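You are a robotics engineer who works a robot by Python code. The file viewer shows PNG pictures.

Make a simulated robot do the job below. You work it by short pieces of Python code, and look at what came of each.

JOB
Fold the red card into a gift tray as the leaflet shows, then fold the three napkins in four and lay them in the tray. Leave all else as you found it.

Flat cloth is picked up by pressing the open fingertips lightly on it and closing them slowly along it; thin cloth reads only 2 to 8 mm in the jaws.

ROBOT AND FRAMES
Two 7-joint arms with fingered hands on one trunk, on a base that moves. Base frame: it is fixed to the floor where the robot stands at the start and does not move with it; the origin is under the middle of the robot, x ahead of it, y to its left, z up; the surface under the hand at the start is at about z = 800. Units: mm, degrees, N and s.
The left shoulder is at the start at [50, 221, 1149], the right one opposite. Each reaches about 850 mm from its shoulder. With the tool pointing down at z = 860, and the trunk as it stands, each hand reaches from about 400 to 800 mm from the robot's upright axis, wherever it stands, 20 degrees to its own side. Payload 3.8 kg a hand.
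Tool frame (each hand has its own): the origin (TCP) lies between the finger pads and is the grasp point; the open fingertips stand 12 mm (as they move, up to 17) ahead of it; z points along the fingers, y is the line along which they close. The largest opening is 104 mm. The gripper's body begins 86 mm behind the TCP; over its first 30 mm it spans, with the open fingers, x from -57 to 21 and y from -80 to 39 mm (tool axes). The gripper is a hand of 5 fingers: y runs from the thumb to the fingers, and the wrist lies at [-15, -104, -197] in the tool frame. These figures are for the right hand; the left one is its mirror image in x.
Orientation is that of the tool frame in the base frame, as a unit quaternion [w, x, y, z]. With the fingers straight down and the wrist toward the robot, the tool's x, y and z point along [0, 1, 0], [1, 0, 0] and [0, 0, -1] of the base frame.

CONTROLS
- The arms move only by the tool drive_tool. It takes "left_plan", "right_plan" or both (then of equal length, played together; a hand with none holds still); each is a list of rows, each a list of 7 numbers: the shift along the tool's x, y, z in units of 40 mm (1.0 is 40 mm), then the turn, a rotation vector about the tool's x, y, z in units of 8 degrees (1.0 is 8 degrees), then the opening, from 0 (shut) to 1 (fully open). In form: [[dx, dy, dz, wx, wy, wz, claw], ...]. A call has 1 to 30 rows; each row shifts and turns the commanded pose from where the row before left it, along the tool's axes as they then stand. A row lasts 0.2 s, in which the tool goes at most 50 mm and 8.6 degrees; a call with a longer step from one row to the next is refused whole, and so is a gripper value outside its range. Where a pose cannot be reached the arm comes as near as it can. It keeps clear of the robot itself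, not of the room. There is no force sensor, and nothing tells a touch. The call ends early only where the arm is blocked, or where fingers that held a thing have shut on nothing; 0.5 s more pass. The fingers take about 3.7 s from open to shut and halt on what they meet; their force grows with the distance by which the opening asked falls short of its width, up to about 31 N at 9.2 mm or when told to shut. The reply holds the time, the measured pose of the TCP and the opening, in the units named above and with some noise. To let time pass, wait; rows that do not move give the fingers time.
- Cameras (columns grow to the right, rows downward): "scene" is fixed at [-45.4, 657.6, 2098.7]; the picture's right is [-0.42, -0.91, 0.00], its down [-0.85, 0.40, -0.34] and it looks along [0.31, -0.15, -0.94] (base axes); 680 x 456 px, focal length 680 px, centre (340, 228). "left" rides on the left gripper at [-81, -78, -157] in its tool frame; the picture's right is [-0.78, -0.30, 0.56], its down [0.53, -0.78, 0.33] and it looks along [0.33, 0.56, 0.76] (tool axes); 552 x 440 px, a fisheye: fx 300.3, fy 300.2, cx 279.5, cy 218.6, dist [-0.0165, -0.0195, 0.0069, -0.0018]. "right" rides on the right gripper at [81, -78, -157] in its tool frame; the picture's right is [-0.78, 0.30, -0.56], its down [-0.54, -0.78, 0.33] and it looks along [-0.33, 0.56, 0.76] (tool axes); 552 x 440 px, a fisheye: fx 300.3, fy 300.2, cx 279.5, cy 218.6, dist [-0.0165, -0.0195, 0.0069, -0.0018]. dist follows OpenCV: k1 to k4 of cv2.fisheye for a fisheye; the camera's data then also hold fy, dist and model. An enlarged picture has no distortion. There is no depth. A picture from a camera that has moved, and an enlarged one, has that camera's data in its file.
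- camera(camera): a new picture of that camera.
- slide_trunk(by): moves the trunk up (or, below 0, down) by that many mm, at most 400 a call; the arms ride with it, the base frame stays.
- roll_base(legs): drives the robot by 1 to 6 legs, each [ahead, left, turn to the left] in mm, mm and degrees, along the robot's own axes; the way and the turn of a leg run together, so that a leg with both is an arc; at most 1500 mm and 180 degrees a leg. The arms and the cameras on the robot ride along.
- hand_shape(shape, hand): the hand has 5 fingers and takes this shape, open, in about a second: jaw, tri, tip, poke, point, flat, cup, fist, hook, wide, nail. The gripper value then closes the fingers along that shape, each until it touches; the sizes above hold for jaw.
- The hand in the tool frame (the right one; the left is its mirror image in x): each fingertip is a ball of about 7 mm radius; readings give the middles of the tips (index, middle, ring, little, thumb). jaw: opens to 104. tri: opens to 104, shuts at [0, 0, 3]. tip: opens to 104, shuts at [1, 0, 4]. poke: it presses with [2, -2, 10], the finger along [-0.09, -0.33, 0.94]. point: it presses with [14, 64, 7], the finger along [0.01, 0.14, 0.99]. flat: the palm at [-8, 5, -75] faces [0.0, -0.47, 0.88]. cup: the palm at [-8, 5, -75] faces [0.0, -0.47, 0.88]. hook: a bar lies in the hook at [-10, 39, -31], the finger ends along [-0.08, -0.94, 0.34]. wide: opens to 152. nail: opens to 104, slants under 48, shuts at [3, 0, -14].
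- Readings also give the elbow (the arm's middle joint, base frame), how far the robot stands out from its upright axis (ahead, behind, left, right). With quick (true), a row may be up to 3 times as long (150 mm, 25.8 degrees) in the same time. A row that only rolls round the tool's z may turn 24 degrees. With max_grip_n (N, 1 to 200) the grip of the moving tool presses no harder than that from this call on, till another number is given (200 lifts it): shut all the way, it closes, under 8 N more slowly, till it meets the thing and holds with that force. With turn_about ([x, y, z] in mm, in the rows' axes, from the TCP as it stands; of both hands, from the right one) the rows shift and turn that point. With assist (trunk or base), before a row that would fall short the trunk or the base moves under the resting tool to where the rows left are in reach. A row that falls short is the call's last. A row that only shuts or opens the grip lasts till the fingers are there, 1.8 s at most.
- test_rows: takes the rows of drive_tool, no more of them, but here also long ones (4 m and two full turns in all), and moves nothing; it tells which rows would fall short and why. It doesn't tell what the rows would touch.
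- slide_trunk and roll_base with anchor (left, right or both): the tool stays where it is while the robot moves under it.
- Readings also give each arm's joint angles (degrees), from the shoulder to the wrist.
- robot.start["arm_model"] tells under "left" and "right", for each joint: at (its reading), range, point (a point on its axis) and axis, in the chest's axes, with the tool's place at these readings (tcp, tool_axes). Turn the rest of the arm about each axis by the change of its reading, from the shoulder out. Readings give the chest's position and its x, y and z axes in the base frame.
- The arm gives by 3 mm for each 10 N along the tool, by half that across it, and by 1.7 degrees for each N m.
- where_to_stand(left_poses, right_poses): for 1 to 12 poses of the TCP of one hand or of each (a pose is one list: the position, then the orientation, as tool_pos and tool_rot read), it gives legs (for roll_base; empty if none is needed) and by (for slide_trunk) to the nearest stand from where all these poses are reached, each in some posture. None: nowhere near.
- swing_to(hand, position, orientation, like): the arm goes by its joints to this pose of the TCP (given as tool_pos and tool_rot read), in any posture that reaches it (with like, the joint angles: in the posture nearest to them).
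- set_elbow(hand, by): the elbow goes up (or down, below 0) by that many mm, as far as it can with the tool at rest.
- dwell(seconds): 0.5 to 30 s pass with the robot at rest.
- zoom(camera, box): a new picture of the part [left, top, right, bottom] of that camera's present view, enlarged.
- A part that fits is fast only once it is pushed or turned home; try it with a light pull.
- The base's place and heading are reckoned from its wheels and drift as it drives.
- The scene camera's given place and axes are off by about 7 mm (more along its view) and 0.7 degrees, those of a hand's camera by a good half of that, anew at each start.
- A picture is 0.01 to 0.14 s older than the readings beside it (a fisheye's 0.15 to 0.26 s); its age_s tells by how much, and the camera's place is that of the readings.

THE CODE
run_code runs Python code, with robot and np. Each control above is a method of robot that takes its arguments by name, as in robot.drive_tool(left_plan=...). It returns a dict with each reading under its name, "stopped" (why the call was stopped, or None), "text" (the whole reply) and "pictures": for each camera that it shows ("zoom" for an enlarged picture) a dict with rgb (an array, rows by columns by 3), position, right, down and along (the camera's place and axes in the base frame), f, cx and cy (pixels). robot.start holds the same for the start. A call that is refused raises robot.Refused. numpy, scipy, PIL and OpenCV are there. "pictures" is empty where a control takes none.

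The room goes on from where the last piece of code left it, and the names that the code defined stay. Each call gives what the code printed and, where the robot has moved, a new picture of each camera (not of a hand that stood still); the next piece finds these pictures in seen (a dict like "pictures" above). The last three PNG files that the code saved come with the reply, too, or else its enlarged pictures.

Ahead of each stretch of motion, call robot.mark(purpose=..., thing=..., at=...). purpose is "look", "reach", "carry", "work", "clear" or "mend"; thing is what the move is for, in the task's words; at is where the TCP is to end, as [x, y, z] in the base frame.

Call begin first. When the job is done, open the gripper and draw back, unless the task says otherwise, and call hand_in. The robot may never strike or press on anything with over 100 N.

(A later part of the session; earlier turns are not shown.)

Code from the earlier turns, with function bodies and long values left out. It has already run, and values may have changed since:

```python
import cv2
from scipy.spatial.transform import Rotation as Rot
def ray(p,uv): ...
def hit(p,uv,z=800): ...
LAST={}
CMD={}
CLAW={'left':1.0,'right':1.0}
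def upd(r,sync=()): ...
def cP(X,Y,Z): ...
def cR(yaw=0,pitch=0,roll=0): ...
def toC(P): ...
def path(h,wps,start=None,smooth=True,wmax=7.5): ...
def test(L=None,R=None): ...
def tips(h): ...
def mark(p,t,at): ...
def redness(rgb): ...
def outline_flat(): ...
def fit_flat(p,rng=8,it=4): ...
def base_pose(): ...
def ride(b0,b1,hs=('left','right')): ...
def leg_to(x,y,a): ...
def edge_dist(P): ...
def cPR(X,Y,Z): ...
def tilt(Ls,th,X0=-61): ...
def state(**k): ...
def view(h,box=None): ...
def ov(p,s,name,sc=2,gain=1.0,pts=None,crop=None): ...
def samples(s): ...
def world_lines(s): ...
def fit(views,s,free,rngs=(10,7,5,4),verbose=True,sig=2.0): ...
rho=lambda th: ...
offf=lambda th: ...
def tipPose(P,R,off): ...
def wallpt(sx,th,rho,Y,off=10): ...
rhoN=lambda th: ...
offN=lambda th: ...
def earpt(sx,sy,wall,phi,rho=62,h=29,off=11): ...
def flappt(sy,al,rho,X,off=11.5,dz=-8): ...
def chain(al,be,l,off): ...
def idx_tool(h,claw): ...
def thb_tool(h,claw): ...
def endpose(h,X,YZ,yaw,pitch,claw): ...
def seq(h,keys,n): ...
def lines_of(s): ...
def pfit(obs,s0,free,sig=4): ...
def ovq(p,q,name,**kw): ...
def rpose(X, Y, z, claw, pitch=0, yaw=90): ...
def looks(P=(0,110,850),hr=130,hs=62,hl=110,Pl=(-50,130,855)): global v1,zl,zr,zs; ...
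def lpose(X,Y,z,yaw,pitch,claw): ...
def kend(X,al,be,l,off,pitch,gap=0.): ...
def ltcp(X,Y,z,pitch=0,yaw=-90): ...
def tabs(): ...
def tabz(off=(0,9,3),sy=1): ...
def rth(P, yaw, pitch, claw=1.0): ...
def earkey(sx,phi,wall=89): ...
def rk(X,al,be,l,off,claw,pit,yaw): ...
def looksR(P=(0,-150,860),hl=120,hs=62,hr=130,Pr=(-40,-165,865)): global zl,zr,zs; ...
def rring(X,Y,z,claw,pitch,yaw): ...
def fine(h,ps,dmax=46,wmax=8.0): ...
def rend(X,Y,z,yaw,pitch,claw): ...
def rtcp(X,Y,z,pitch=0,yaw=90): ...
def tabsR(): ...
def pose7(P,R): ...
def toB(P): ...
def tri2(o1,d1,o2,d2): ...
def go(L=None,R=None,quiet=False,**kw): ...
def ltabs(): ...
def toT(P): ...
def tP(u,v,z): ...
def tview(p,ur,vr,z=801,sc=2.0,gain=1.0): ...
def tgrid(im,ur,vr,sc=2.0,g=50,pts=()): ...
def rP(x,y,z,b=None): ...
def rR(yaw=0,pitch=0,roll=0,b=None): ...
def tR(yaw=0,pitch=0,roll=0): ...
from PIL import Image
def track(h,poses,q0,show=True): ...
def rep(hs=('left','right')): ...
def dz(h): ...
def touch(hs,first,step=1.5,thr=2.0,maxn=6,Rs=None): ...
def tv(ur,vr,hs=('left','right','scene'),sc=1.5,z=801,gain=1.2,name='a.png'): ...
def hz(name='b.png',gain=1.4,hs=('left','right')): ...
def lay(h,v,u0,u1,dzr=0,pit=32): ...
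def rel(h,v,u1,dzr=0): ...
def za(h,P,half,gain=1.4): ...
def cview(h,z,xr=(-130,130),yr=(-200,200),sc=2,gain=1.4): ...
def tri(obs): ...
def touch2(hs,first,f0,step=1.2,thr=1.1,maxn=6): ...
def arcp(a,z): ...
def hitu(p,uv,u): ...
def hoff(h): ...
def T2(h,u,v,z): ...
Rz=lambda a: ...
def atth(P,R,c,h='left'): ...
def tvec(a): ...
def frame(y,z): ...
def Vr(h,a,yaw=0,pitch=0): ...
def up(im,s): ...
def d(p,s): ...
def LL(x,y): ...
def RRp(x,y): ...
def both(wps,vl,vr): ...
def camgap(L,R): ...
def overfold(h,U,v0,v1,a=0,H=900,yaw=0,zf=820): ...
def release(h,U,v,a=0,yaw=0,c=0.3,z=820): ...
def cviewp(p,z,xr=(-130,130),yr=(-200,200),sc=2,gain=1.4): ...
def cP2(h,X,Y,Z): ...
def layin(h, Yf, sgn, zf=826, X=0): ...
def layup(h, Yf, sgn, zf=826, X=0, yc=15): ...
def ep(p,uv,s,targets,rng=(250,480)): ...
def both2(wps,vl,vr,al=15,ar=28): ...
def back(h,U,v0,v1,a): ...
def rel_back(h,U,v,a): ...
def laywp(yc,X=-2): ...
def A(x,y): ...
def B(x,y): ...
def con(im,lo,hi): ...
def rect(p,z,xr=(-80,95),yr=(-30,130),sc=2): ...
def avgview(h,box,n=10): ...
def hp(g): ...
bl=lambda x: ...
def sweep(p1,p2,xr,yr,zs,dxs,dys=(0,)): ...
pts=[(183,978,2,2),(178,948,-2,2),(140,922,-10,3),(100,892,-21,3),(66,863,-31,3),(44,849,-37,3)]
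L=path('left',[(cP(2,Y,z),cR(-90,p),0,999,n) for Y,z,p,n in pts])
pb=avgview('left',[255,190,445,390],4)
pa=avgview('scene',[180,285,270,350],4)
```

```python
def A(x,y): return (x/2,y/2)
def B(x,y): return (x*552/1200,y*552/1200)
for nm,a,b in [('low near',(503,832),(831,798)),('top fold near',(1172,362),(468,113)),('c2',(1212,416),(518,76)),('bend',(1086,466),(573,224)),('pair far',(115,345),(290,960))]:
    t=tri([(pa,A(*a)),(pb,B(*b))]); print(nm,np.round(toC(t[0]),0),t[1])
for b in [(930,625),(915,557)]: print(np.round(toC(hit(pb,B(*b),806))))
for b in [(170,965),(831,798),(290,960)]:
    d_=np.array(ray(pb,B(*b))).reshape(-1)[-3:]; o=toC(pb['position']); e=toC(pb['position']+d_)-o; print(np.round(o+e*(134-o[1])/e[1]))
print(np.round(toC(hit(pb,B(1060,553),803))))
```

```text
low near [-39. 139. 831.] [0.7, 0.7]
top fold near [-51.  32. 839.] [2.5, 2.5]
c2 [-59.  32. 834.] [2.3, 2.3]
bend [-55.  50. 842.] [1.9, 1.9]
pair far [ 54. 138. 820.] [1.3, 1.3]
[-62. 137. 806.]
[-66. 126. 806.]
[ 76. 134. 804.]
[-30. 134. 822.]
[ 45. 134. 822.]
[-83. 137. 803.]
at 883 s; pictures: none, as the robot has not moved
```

```python
L=path('left',[(cP(-1,32,846),cR(-82,-43),0,999,4)])
mark('mend','white napkin',L[-1][0])
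r=go(L,quiet=True); rep(('left',))
pb=avgview('left',[255,190,455,400],2); pa=avgview('scene',[180,255,290,350],2)
Image.fromarray(np.hstack([cv2.resize(con(pb['rgb'],30,190),(900,900)),cv2.resize(con(pa['rgb'],30,190),(1342,900))])).save('a.png')
Image.fromarray(np.hstack([cview('left',808),cview('scene',808,gain=1)])).save('b.png')
```

```text
left T [106.7  68.5 846.2] meas-cmd [ 0.1 -1.3  0.2] rot 0.4 grip 5.2 tips z [836.8, 837.6, 897.4, 901.8, 849.8] q [73, 6, -89, 69, 70, -87, -9]
at 884 s; pictures: scene, left, b.png
```

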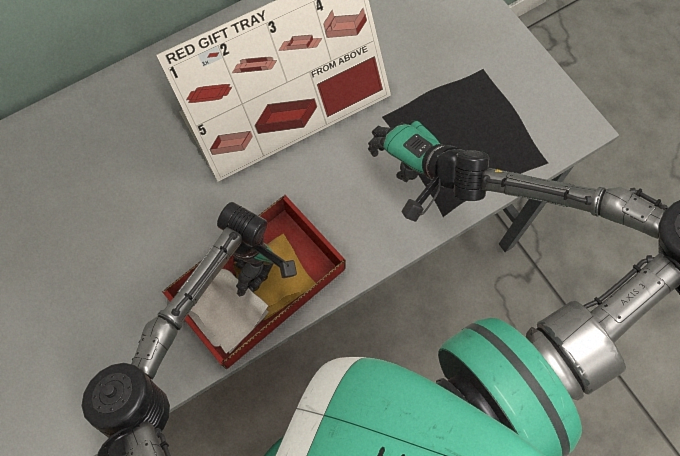

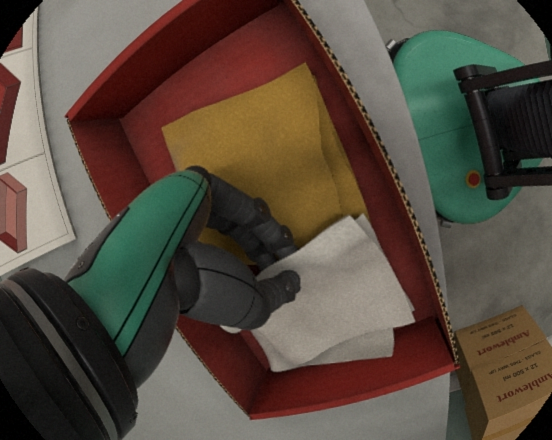

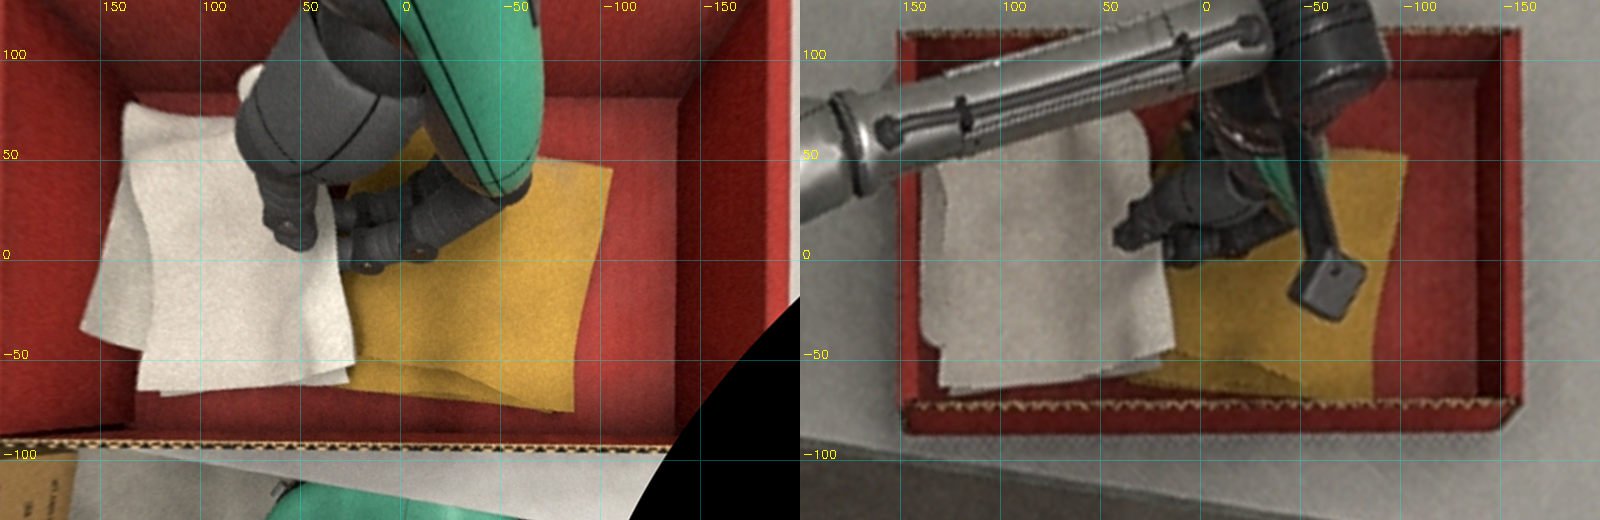

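```python
pc=avgview('right',[0,90,90,230],3); pa=avgview('scene',[215,280,285,350],3); pb=avgview('left',[270,190,430,380],3)
Image.fromarray(np.hstack([cv2.resize(con(pc['rgb'],0,150),(800,800)),cv2.resize(con(pb['rgb'],30,190),(800,800))])).save('a.png')
Image.fromarray(con(pa['rgb'],30,190)).resize((1360,912),Image.BICUBIC).save('b.png')
```

```text
at 884 s; pictures: a.png, b.png
```

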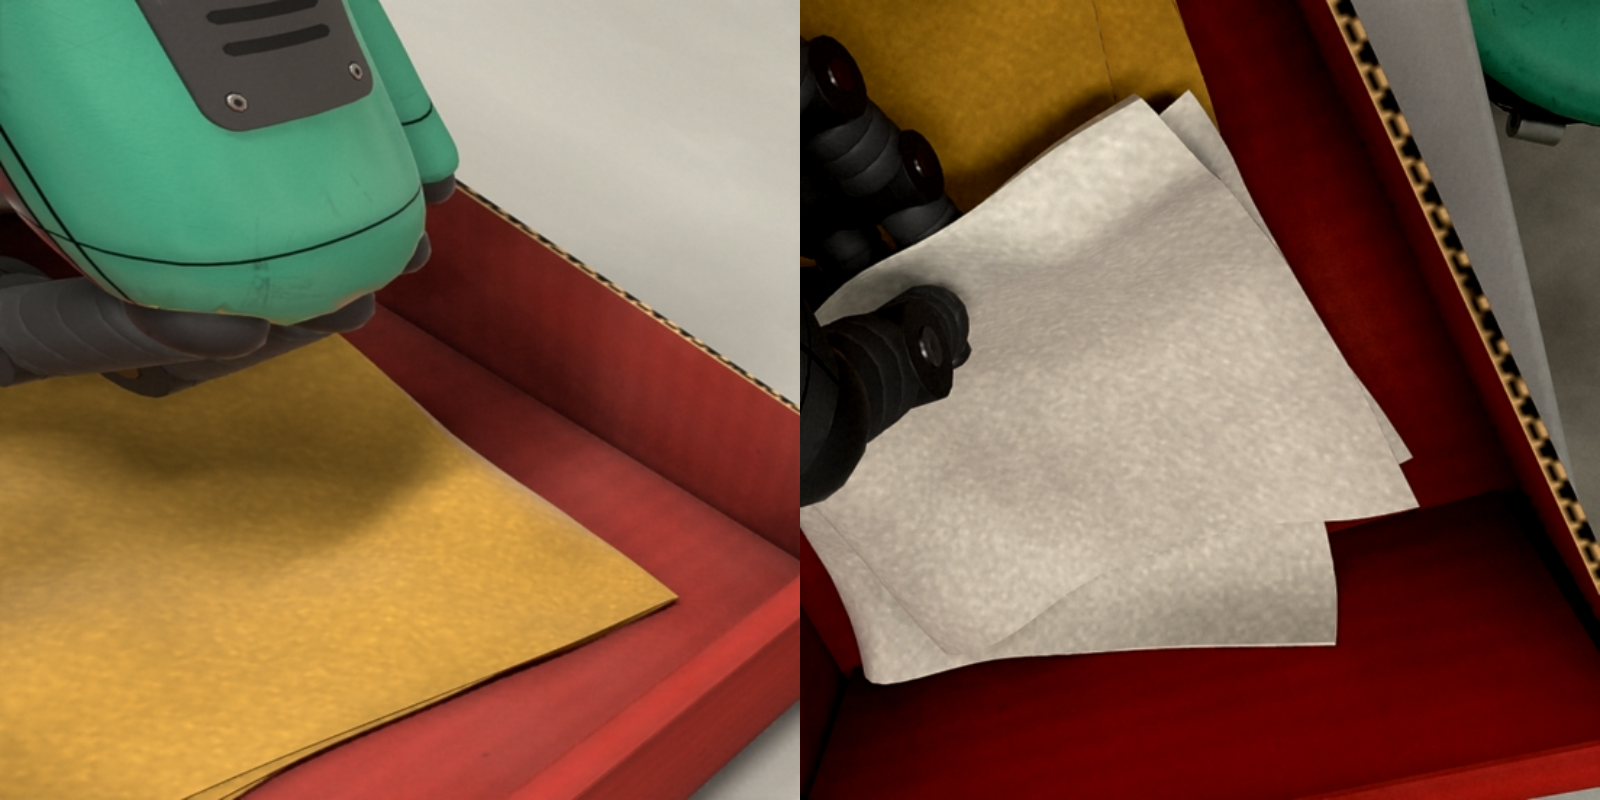

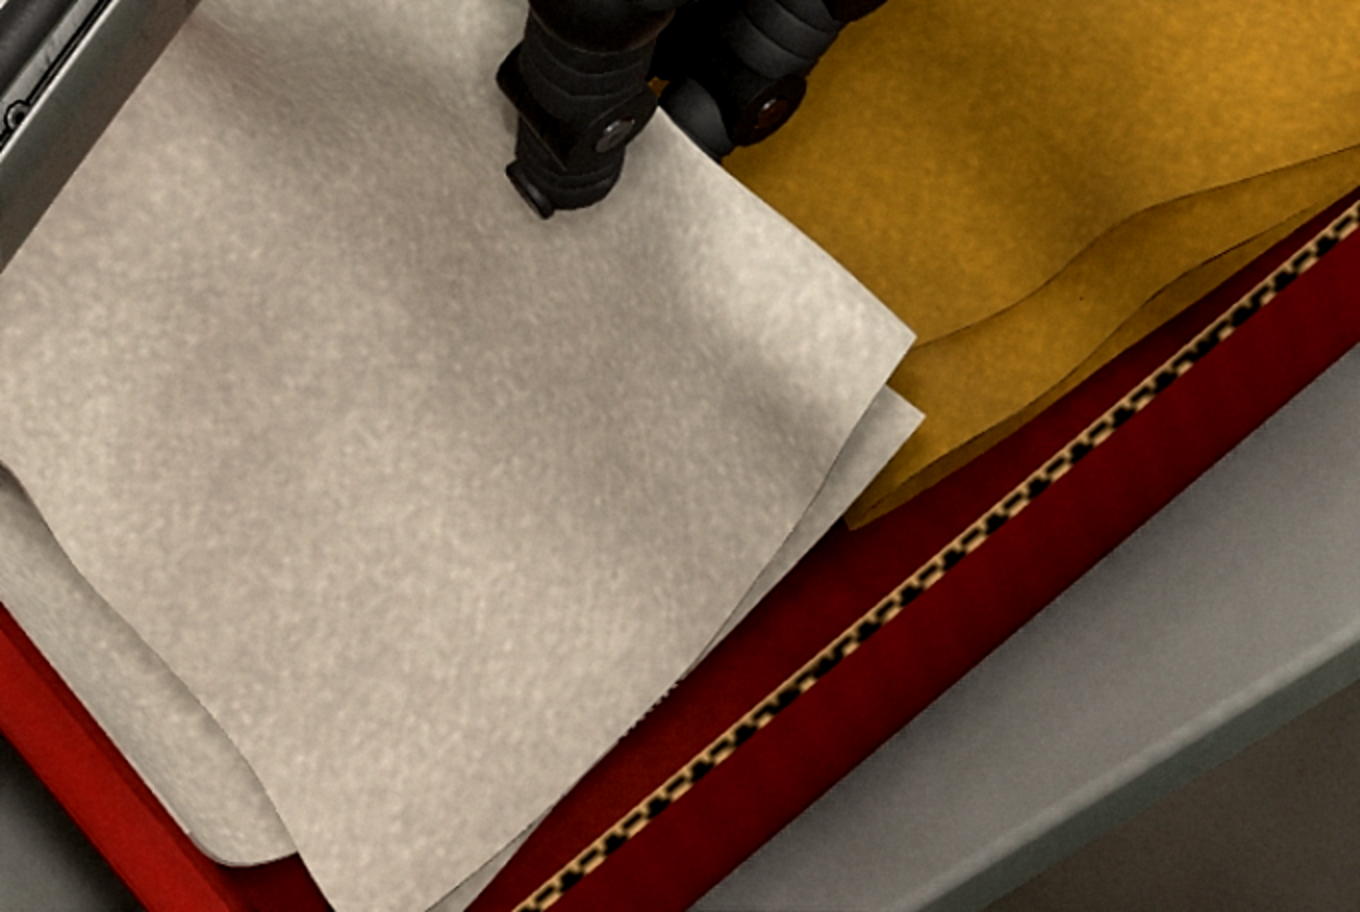

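```python
L=path('left',[(cP(9,12,843),cR(-78,-45),0,999,5)])
mark('mend','white napkin',L[-1][0])
r=go(L,quiet=True); rep(('left',))
Image.fromarray(np.hstack([cview('left',806,xr=(-110,110),yr=(-60,180),sc=3.5,gain=1.15),cview('scene',806,xr=(-110,110),yr=(-60,180),sc=3.5,gain=1.1)])).save('b.png')
```

```text
left T [119.8  50.8 843.2] meas-cmd [ 0.2 -0.7  0.2] rot 0.3 grip 5.2 tips z [833.7, 834.4, 892.6, 896.9, 847.0] q [73, -1, -89, 56, 70, -88, -10]
at 885 s; pictures: scene, left, b.png
```

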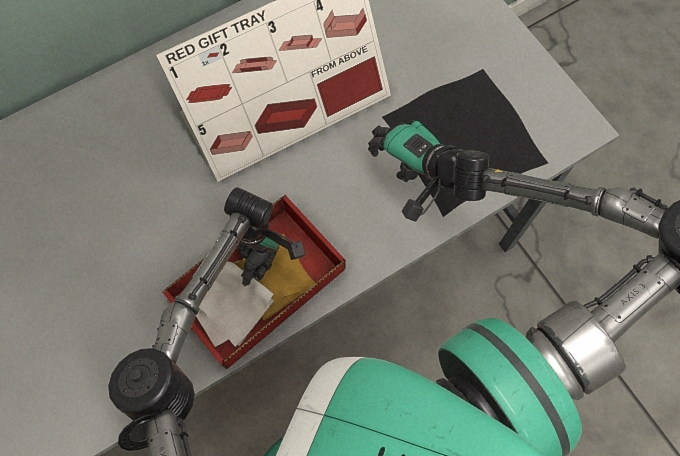

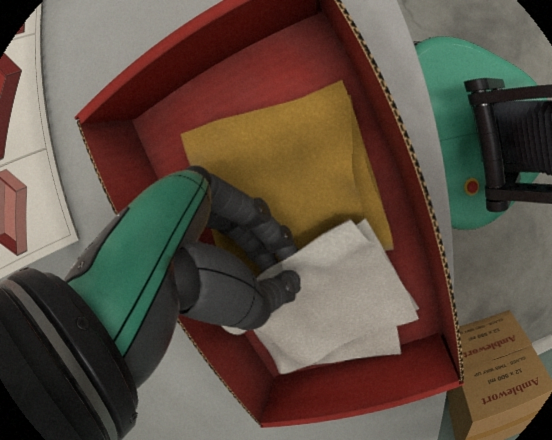

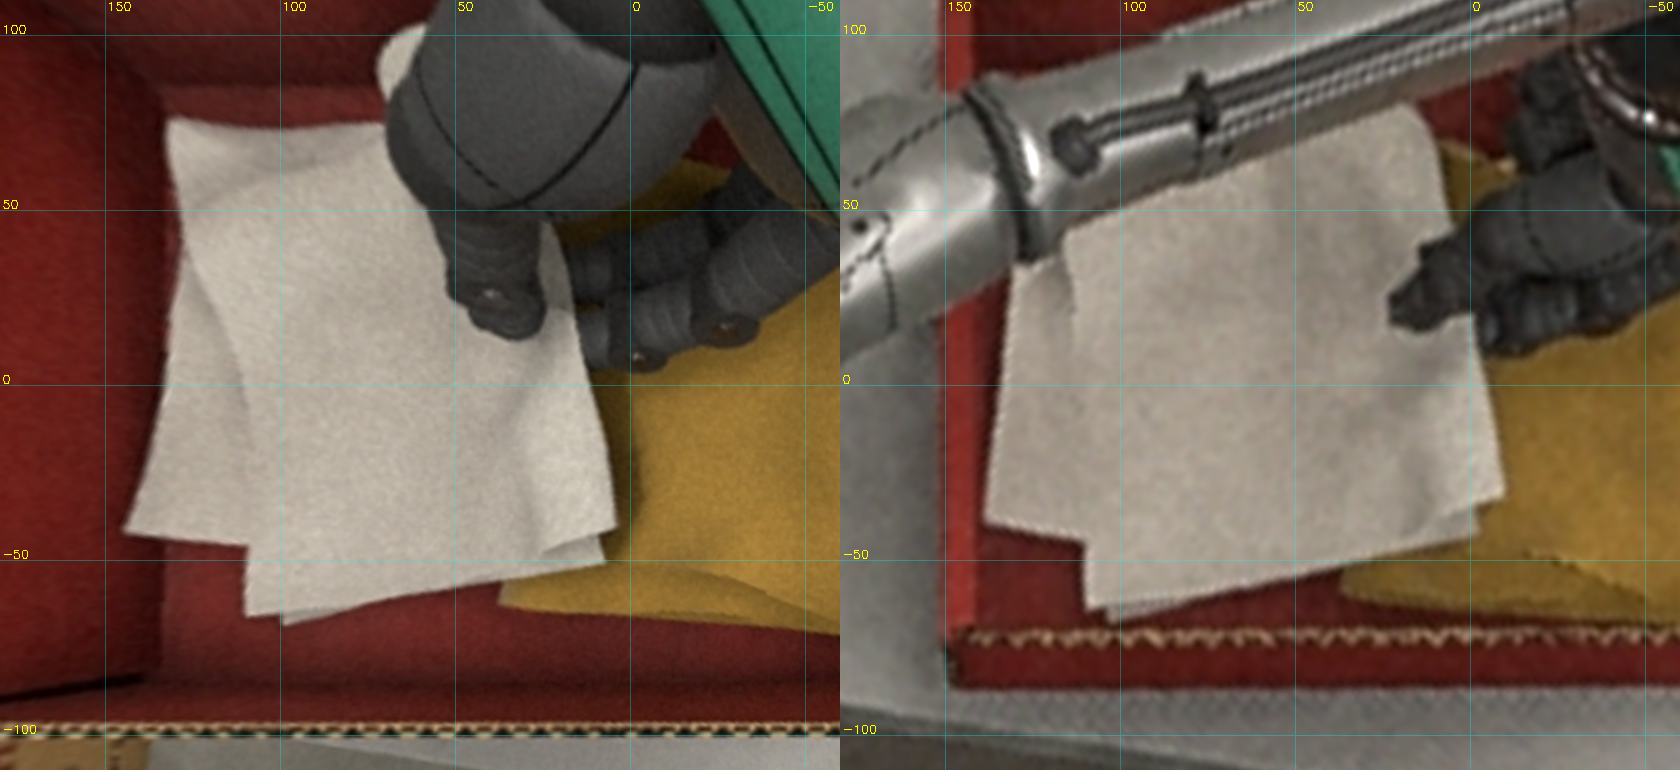

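```python
L=path('left',[(cP(9,6,844),cR(-78,-45),0.14,999,3),(cP(10,-16,850),cR(-78,-44),0.26,999,3),(cP(8,-28,868),cR(-80,-38),0.3,999,2),(cP(-20,-5,915),cR(-86,-22),0.3,999,3),(cP(-50,60,915),cR(-90,-12),0.3,999,3)])
test(L)
mark('mend','white napkin',L[-1][0])
r=go(L,quiet=True)
r=robot.hand_shape(shape='poke',hand='left'); upd(r); rep(('left',)); print(r['text'])
Image.fromarray(np.hstack([cview('left',806,xr=(-110,110),yr=(-60,180),sc=3.5,gain=1.15),cview('scene',806,xr=(-110,110),yr=(-60,180),sc=3.5,gain=1.1)])).save('b.png')
```

```text
test 14 rows: every row is in reach
left fingertips at the last pose, as now bent (base frame): [[273.0, 685.0, 909.0], [289.0, 690.0, 909.0], [306.0, 693.0, 981.0], [318.0, 697.0, 986.0], [277.0, 701.0, 916.0]]
left T [ 53.3  89.3 915.4] meas-cmd [-0.6 -0.7  0.4] rot 0.2 grip 0.0 tips z [911.0, 956.3, 967.1, 971.8, 951.6] q [68, 38, -78, 111, 75, -69, -12]
time_s: 890.4
left_tool_pos: [279.0, 695.0, 915.4]
left_tool_rot: [-0.104, 0.983, 0.149, -0.017]
left_grip_width: 0.0
left_shape: poke
left_fingertips: [[-1.1, 3.0, 3.9], [9.2, -4.0, -41.0], [25.6, -7.3, -51.4], [38.8, -8.9, -55.9], [-13.1, -0.3, -36.9]]
left_joint angles: [68.1, 38.1, -77.6, 110.8, 74.9, -68.9, -12.0]
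left_elbow: [95.1, 1033.1, 1122.1]
right_tool_pos: [409.5, 353.2, 981.3]
right_tool_rot: [0.079, 0.581, 0.803, 0.106]
right_grip_width: 46.9
right_shape: tri
right_fingertips: [[8.4, 29.9, 3.6], [-9.3, 29.6, 4.3], [-25.8, -6.6, -54.1], [-37.4, -8.1, -62.0], [-0.5, -30.8, 2.8]]
right_joint angles: [12.6, 103.0, -29.6, 125.2, 40.7, -22.9, 59.3]
right_elbow: [19.1, 123.9, 1278.9]
trunk travel left (down, up): [-298.0, 159.0]
robot x, y, heading: [-104.9, 621.6, 8.6]
stands out: [520.0, 350.0, 440.0, 580.0]
chest position: [-111.9, 619.4, 1226.6]
chest axes: [[0.9869, 0.1466, -0.0677], [-0.147, 0.9891, 0.0], [0.067, 0.01, 0.9977]]
at 890 s; pictures: scene, left, b.png
```

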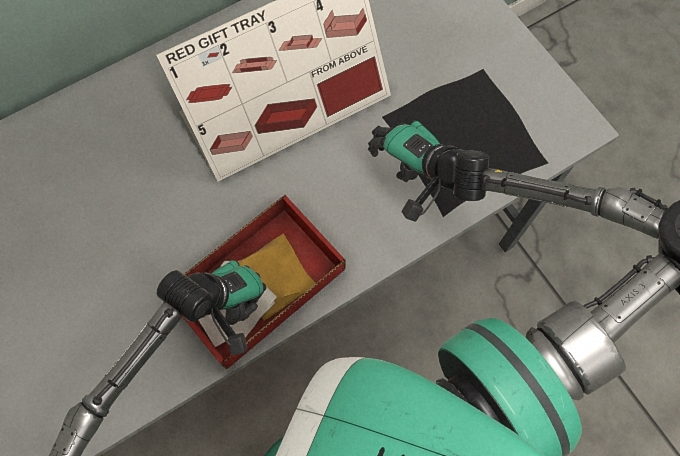

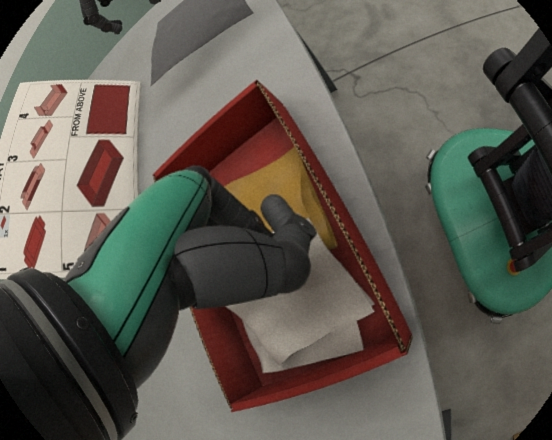

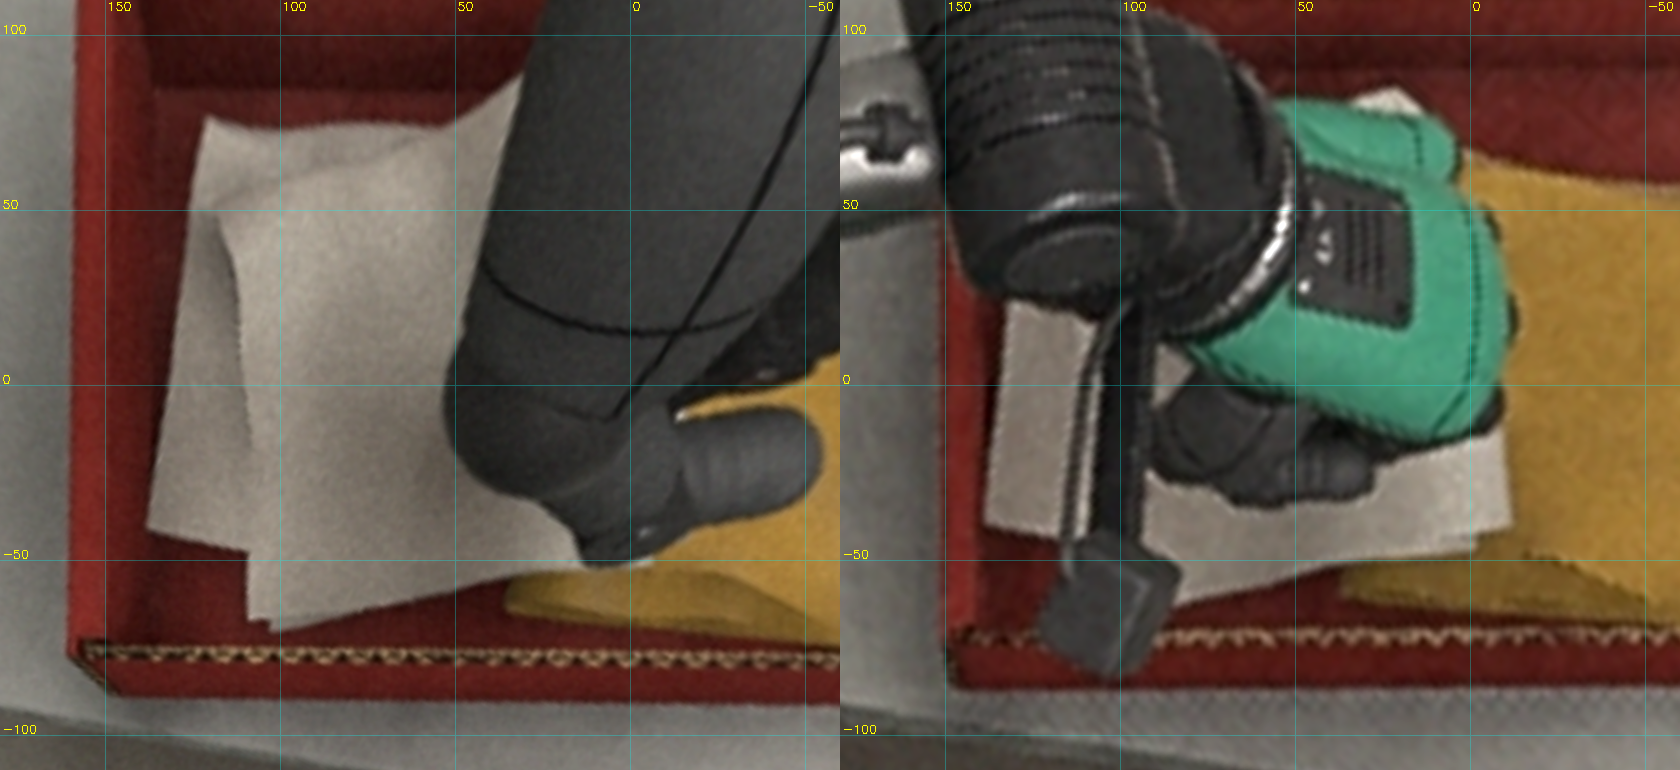

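```python
CLAW['left']=0.0
TIP=np.array([-1.1,3.0,3.9])
eY=cP(0,1,0)-cP(0,0,0)
Rq=Rot.from_rotvec(np.radians(6)*eY).as_matrix()@cR(-90,-20)
print('hand lean (card):',np.round(toC(cP(0,0,0)-100*Rq[:,2])))
def fp(X,Y,z,R=None):
    R=Rq if R is None else R
    return cP(X,Y,z)-R@TIP
L=path('left',[(fp(-58,84,850),Rq,0,999,3),(fp(-58,86,818),Rq,0,999,3),(fp(-58,86,811),Rq,0,999,3)])
test(L)
mark('mend','white napkin',L[-1][0])
r=go(L,quiet=True); rep(('left',)); print(toC(tips('left')[0]), LAST['left_fingertips'][0])
Image.fromarray(np.hstack([cview('left',806,xr=(-110,110),yr=(-60,180),sc=3.5,gain=1.3),cview('scene',806,xr=(-110,110),yr=(-60,180),sc=3.5,gain=1.1)])).save('b.png')
```

```text
hand lean (card): [ 10. -34.  94.]
test 9 rows: every row is in reach
left fingertips at the last pose, as now bent (base frame): [[263.0, 717.0, 811.0], [281.0, 713.0, 856.0], [297.0, 718.0, 863.0], [311.0, 722.0, 867.0], [261.0, 705.0, 852.0]]
left T [ 43.8 115.5 816.5] meas-cmd [ 0.5 -0.4  0.9] rot 0.2 grip 0.0 tips z [813.8, 860.6, 868.1, 873.5, 856.9] q [62, 34, -83, 99, 73, -68, -18]
[-58.8  86.2 813.8] [-2.4, 1.7, 2.5]
at 892 s; pictures: scene, left, b.png
```

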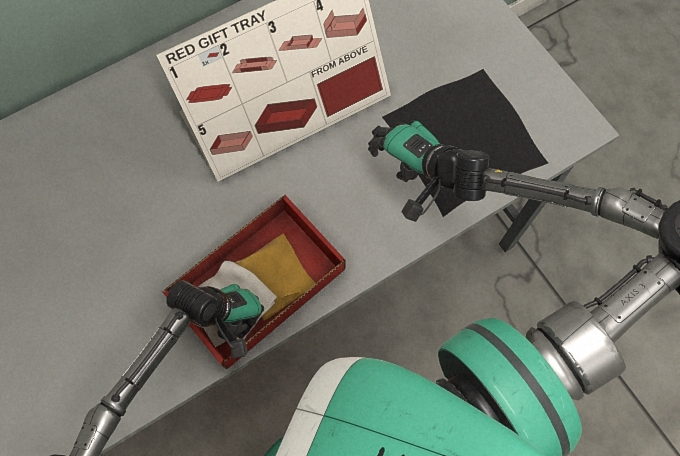

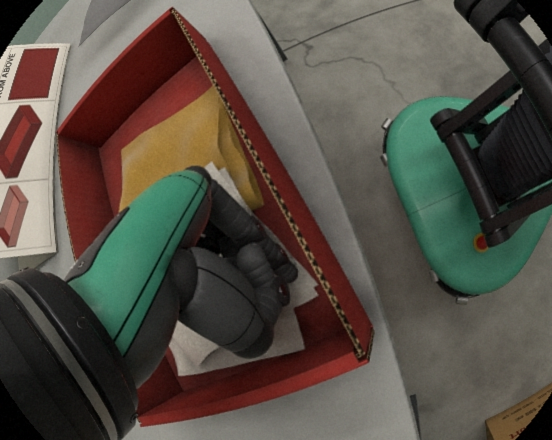

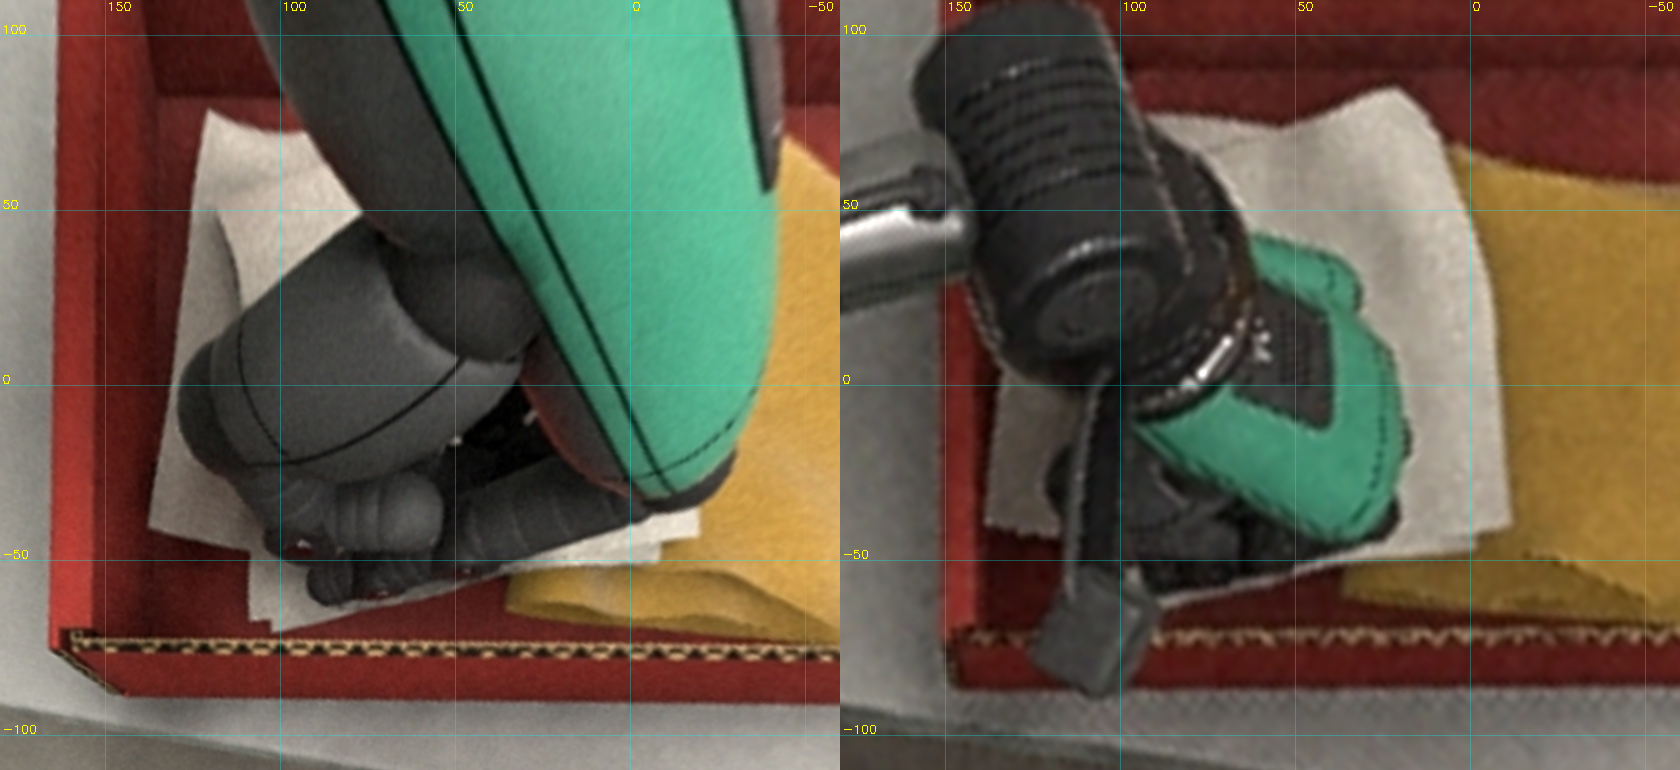

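```python
L=path('left',[(fp(-57.5,88,812.2),Rq,0,999,1),(fp(-53,102,812.2),Rq,0,999,4)])
mark('mend','white napkin',L[-1][0])
r=go(L,quiet=True); rep(('left',)); print(toC(tips('left')[0]), LAST['left_fingertips'][0])
Image.fromarray(np.hstack([cview('left',806,xr=(-110,110),yr=(-60,180),sc=3.5,gain=1.3),cview('scene',806,xr=(-110,110),yr=(-60,180),sc=3.5,gain=1.1)])).save('b.png')
```

```text
left T [ 45.9 132.4 816.8] meas-cmd [ 0.  -0.2  0. ] rot 0.2 grip 0.0 tips z [814.1, 860.9, 868.4, 873.8, 857.2] q [61, 37, -83, 100, 74, -68, -20]
[-54.2 102.5 814.1] [-2.4, 1.7, 2.5]
at 894 s; pictures: scene, left, b.png
```

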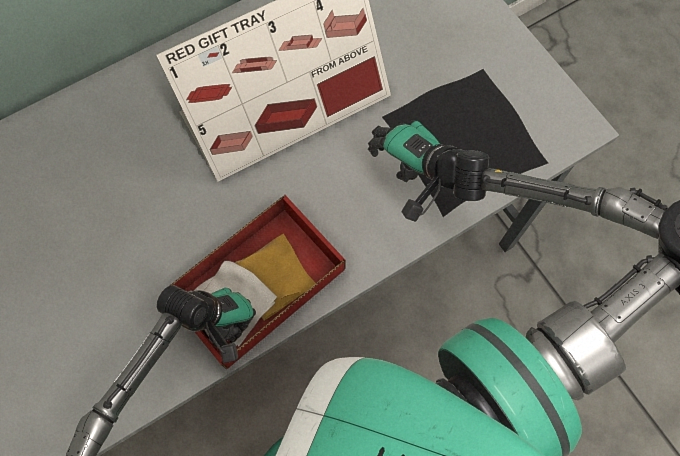

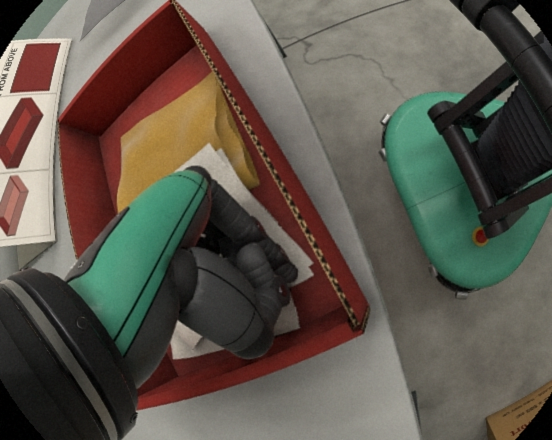

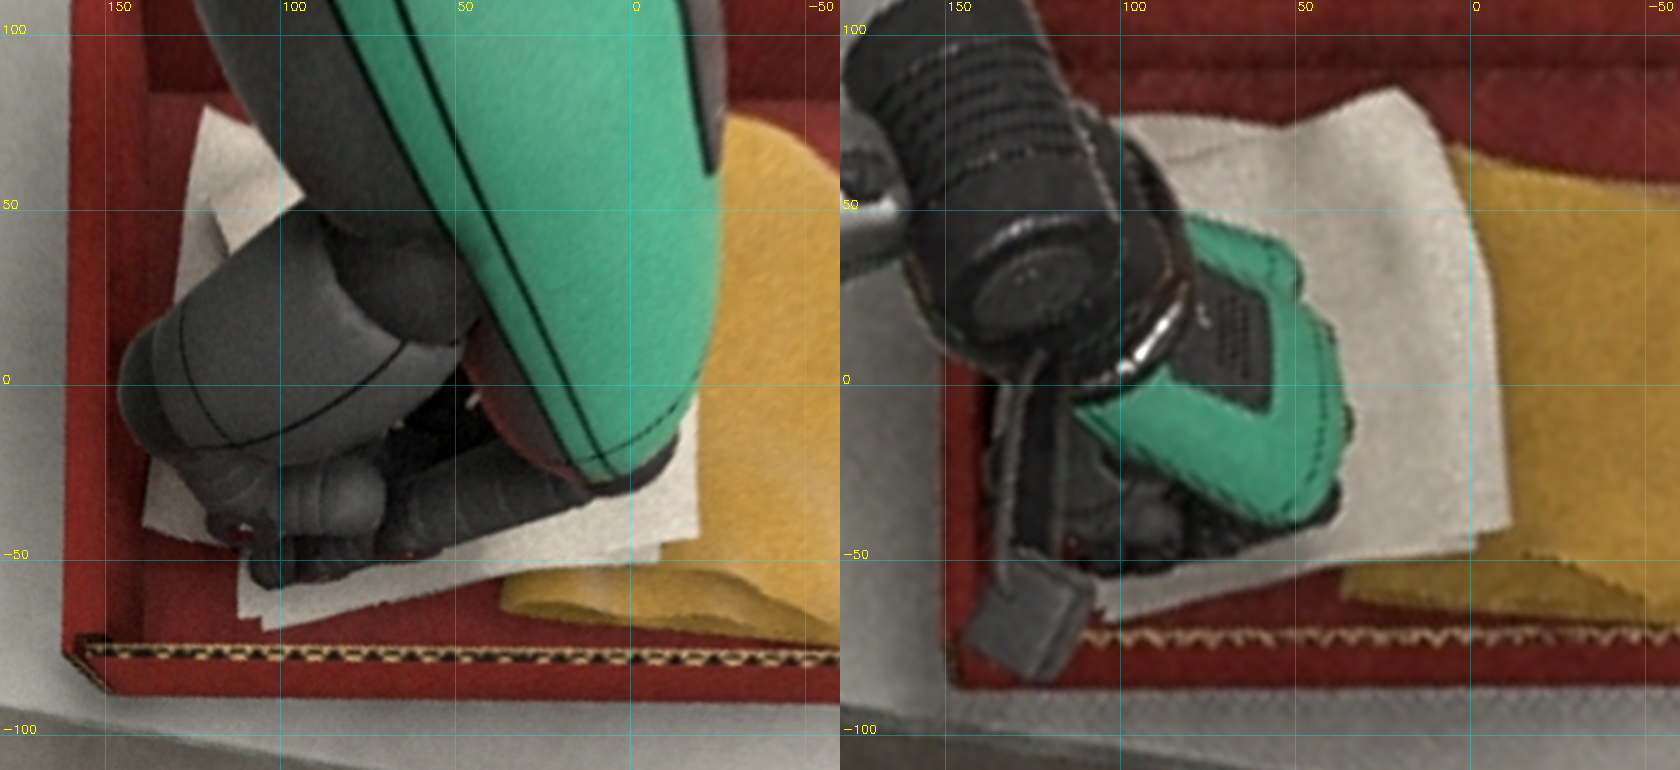

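```python
TIP=np.array([-2.4,1.7,2.5])
L=path('left',[(fp(-58,89,814),Rq,0,999,2),(fp(-58.5,87,809.8),Rq,0,999,2)])
mark('mend','white napkin',L[-1][0])
r=go(L,quiet=True); rep(('left',)); print(toC(tips('left')[0]), LAST['left_fingertips'][0])
for i in range(3):
    r=robot.camera(camera='left'); 
    if 'left_tool_pos' in r: print(np.round(np.array(r['left_tool_pos'])-CMD['left'][0],1), r['left_fingertips'][0])
pb=avgview('left',[250,230,340,320],3)
Image.fromarray((255*(pb['rgb']/255.)**0.7).astype(np.uint8)).resize((900,900),Image.BICUBIC).save('a.png')
```

```text
left T [ 44.1 115.5 814. ] meas-cmd [ 0.3 -0.9  1.5] rot 0.2 grip 0.0 tips z [811.5, 858.1, 865.6, 871.0, 854.4] q [62, 34, -84, 99, 74, -67, -18]
[-57.8  88.6 811.5] [-1.7, -0.8, 3.1]
at 895 s; pictures: scene, left, a.png
```

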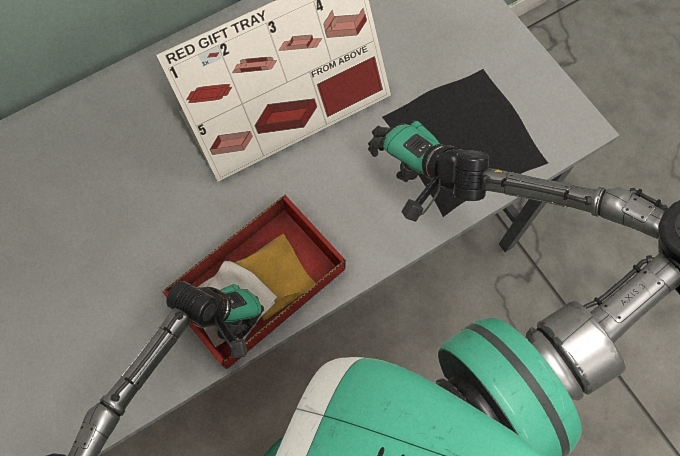

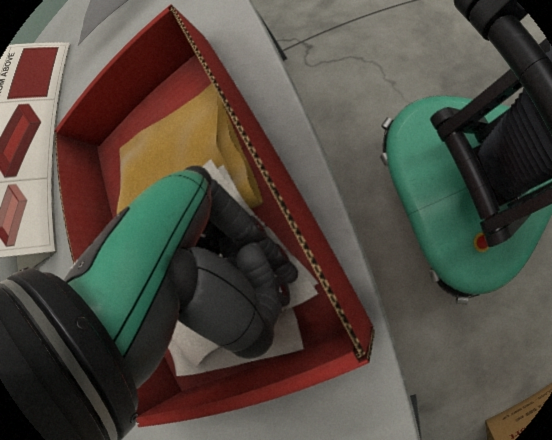

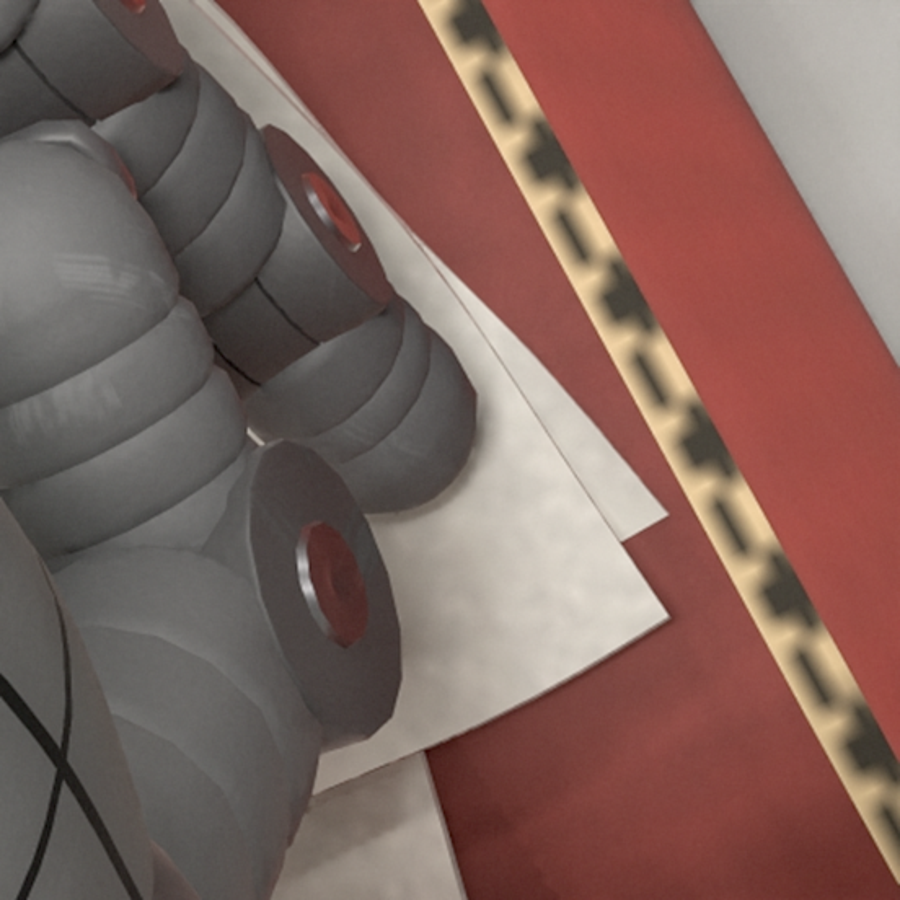

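```python
L=path('left',[(fp(-58,89,810.2),Rq,0,999,1),(fp(-53,104,810.2),Rq,0,999,4)])
mark('mend','white napkin',L[-1][0])
r=go(L,quiet=True); rep(('left',)); print(toC(tips('left')[0]), LAST['left_fingertips'][0])
Image.fromarray(np.hstack([cview('left',806,xr=(-110,110),yr=(-60,180),sc=3.5,gain=1.3),cview('scene',806,xr=(-110,110),yr=(-60,180),sc=3.5,gain=1.1)])).save('b.png')
```

```text
left T [ 46.7 132.5 814.8] meas-cmd [ 0.1 -1.5  1.9] rot 0.3 grip 0.0 tips z [811.9, 858.9, 866.3, 871.7, 855.2] q [62, 37, -84, 100, 74, -67, -20]
[-53.1 103.5 811.9] [-2.1, 0.8, 3.0]
at 896 s; pictures: scene, left, b.png
```

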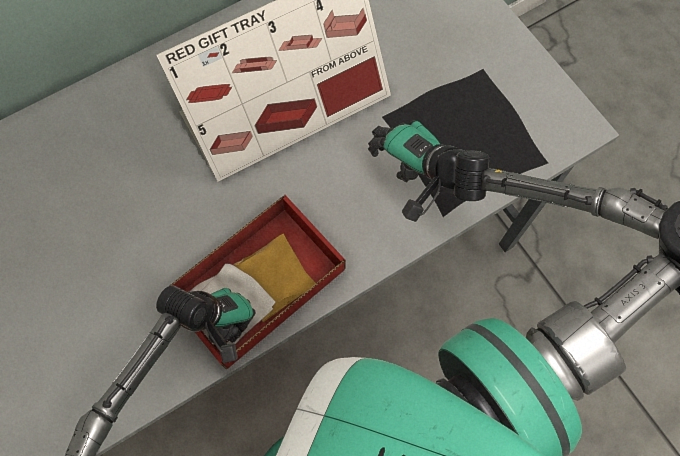

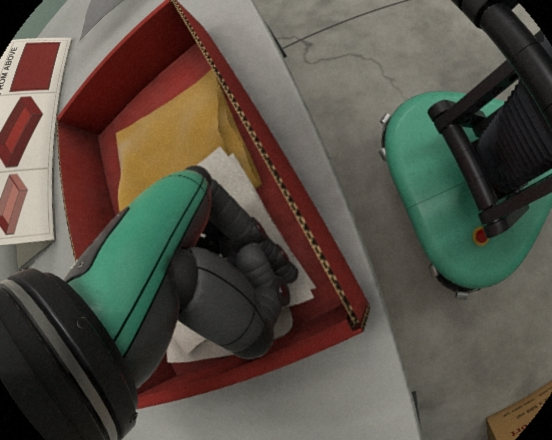

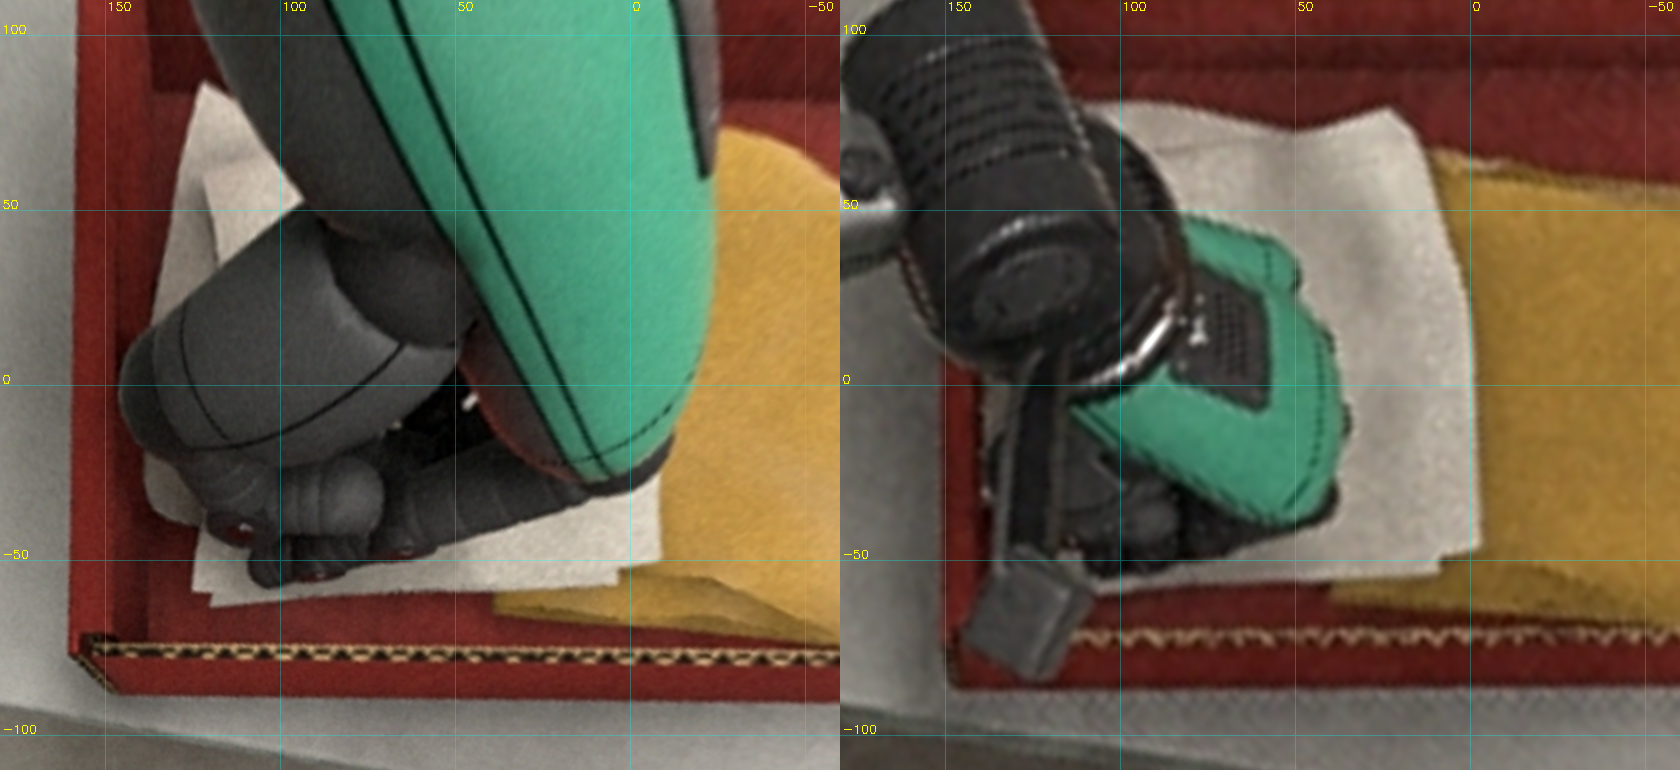

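```python
pb=avgview('left',[150,220,350,400],3); pa=avgview('scene',[180,290,260,365],3)
Image.fromarray(np.hstack([cv2.resize((255*(pb['rgb']/255.)**0.7).astype(np.uint8),(900,900)),cv2.resize(con(pa['rgb'],10,180),(1342,900))])).save('a.png')
```

```text
at 896 s; pictures: none, as the robot has not moved
```

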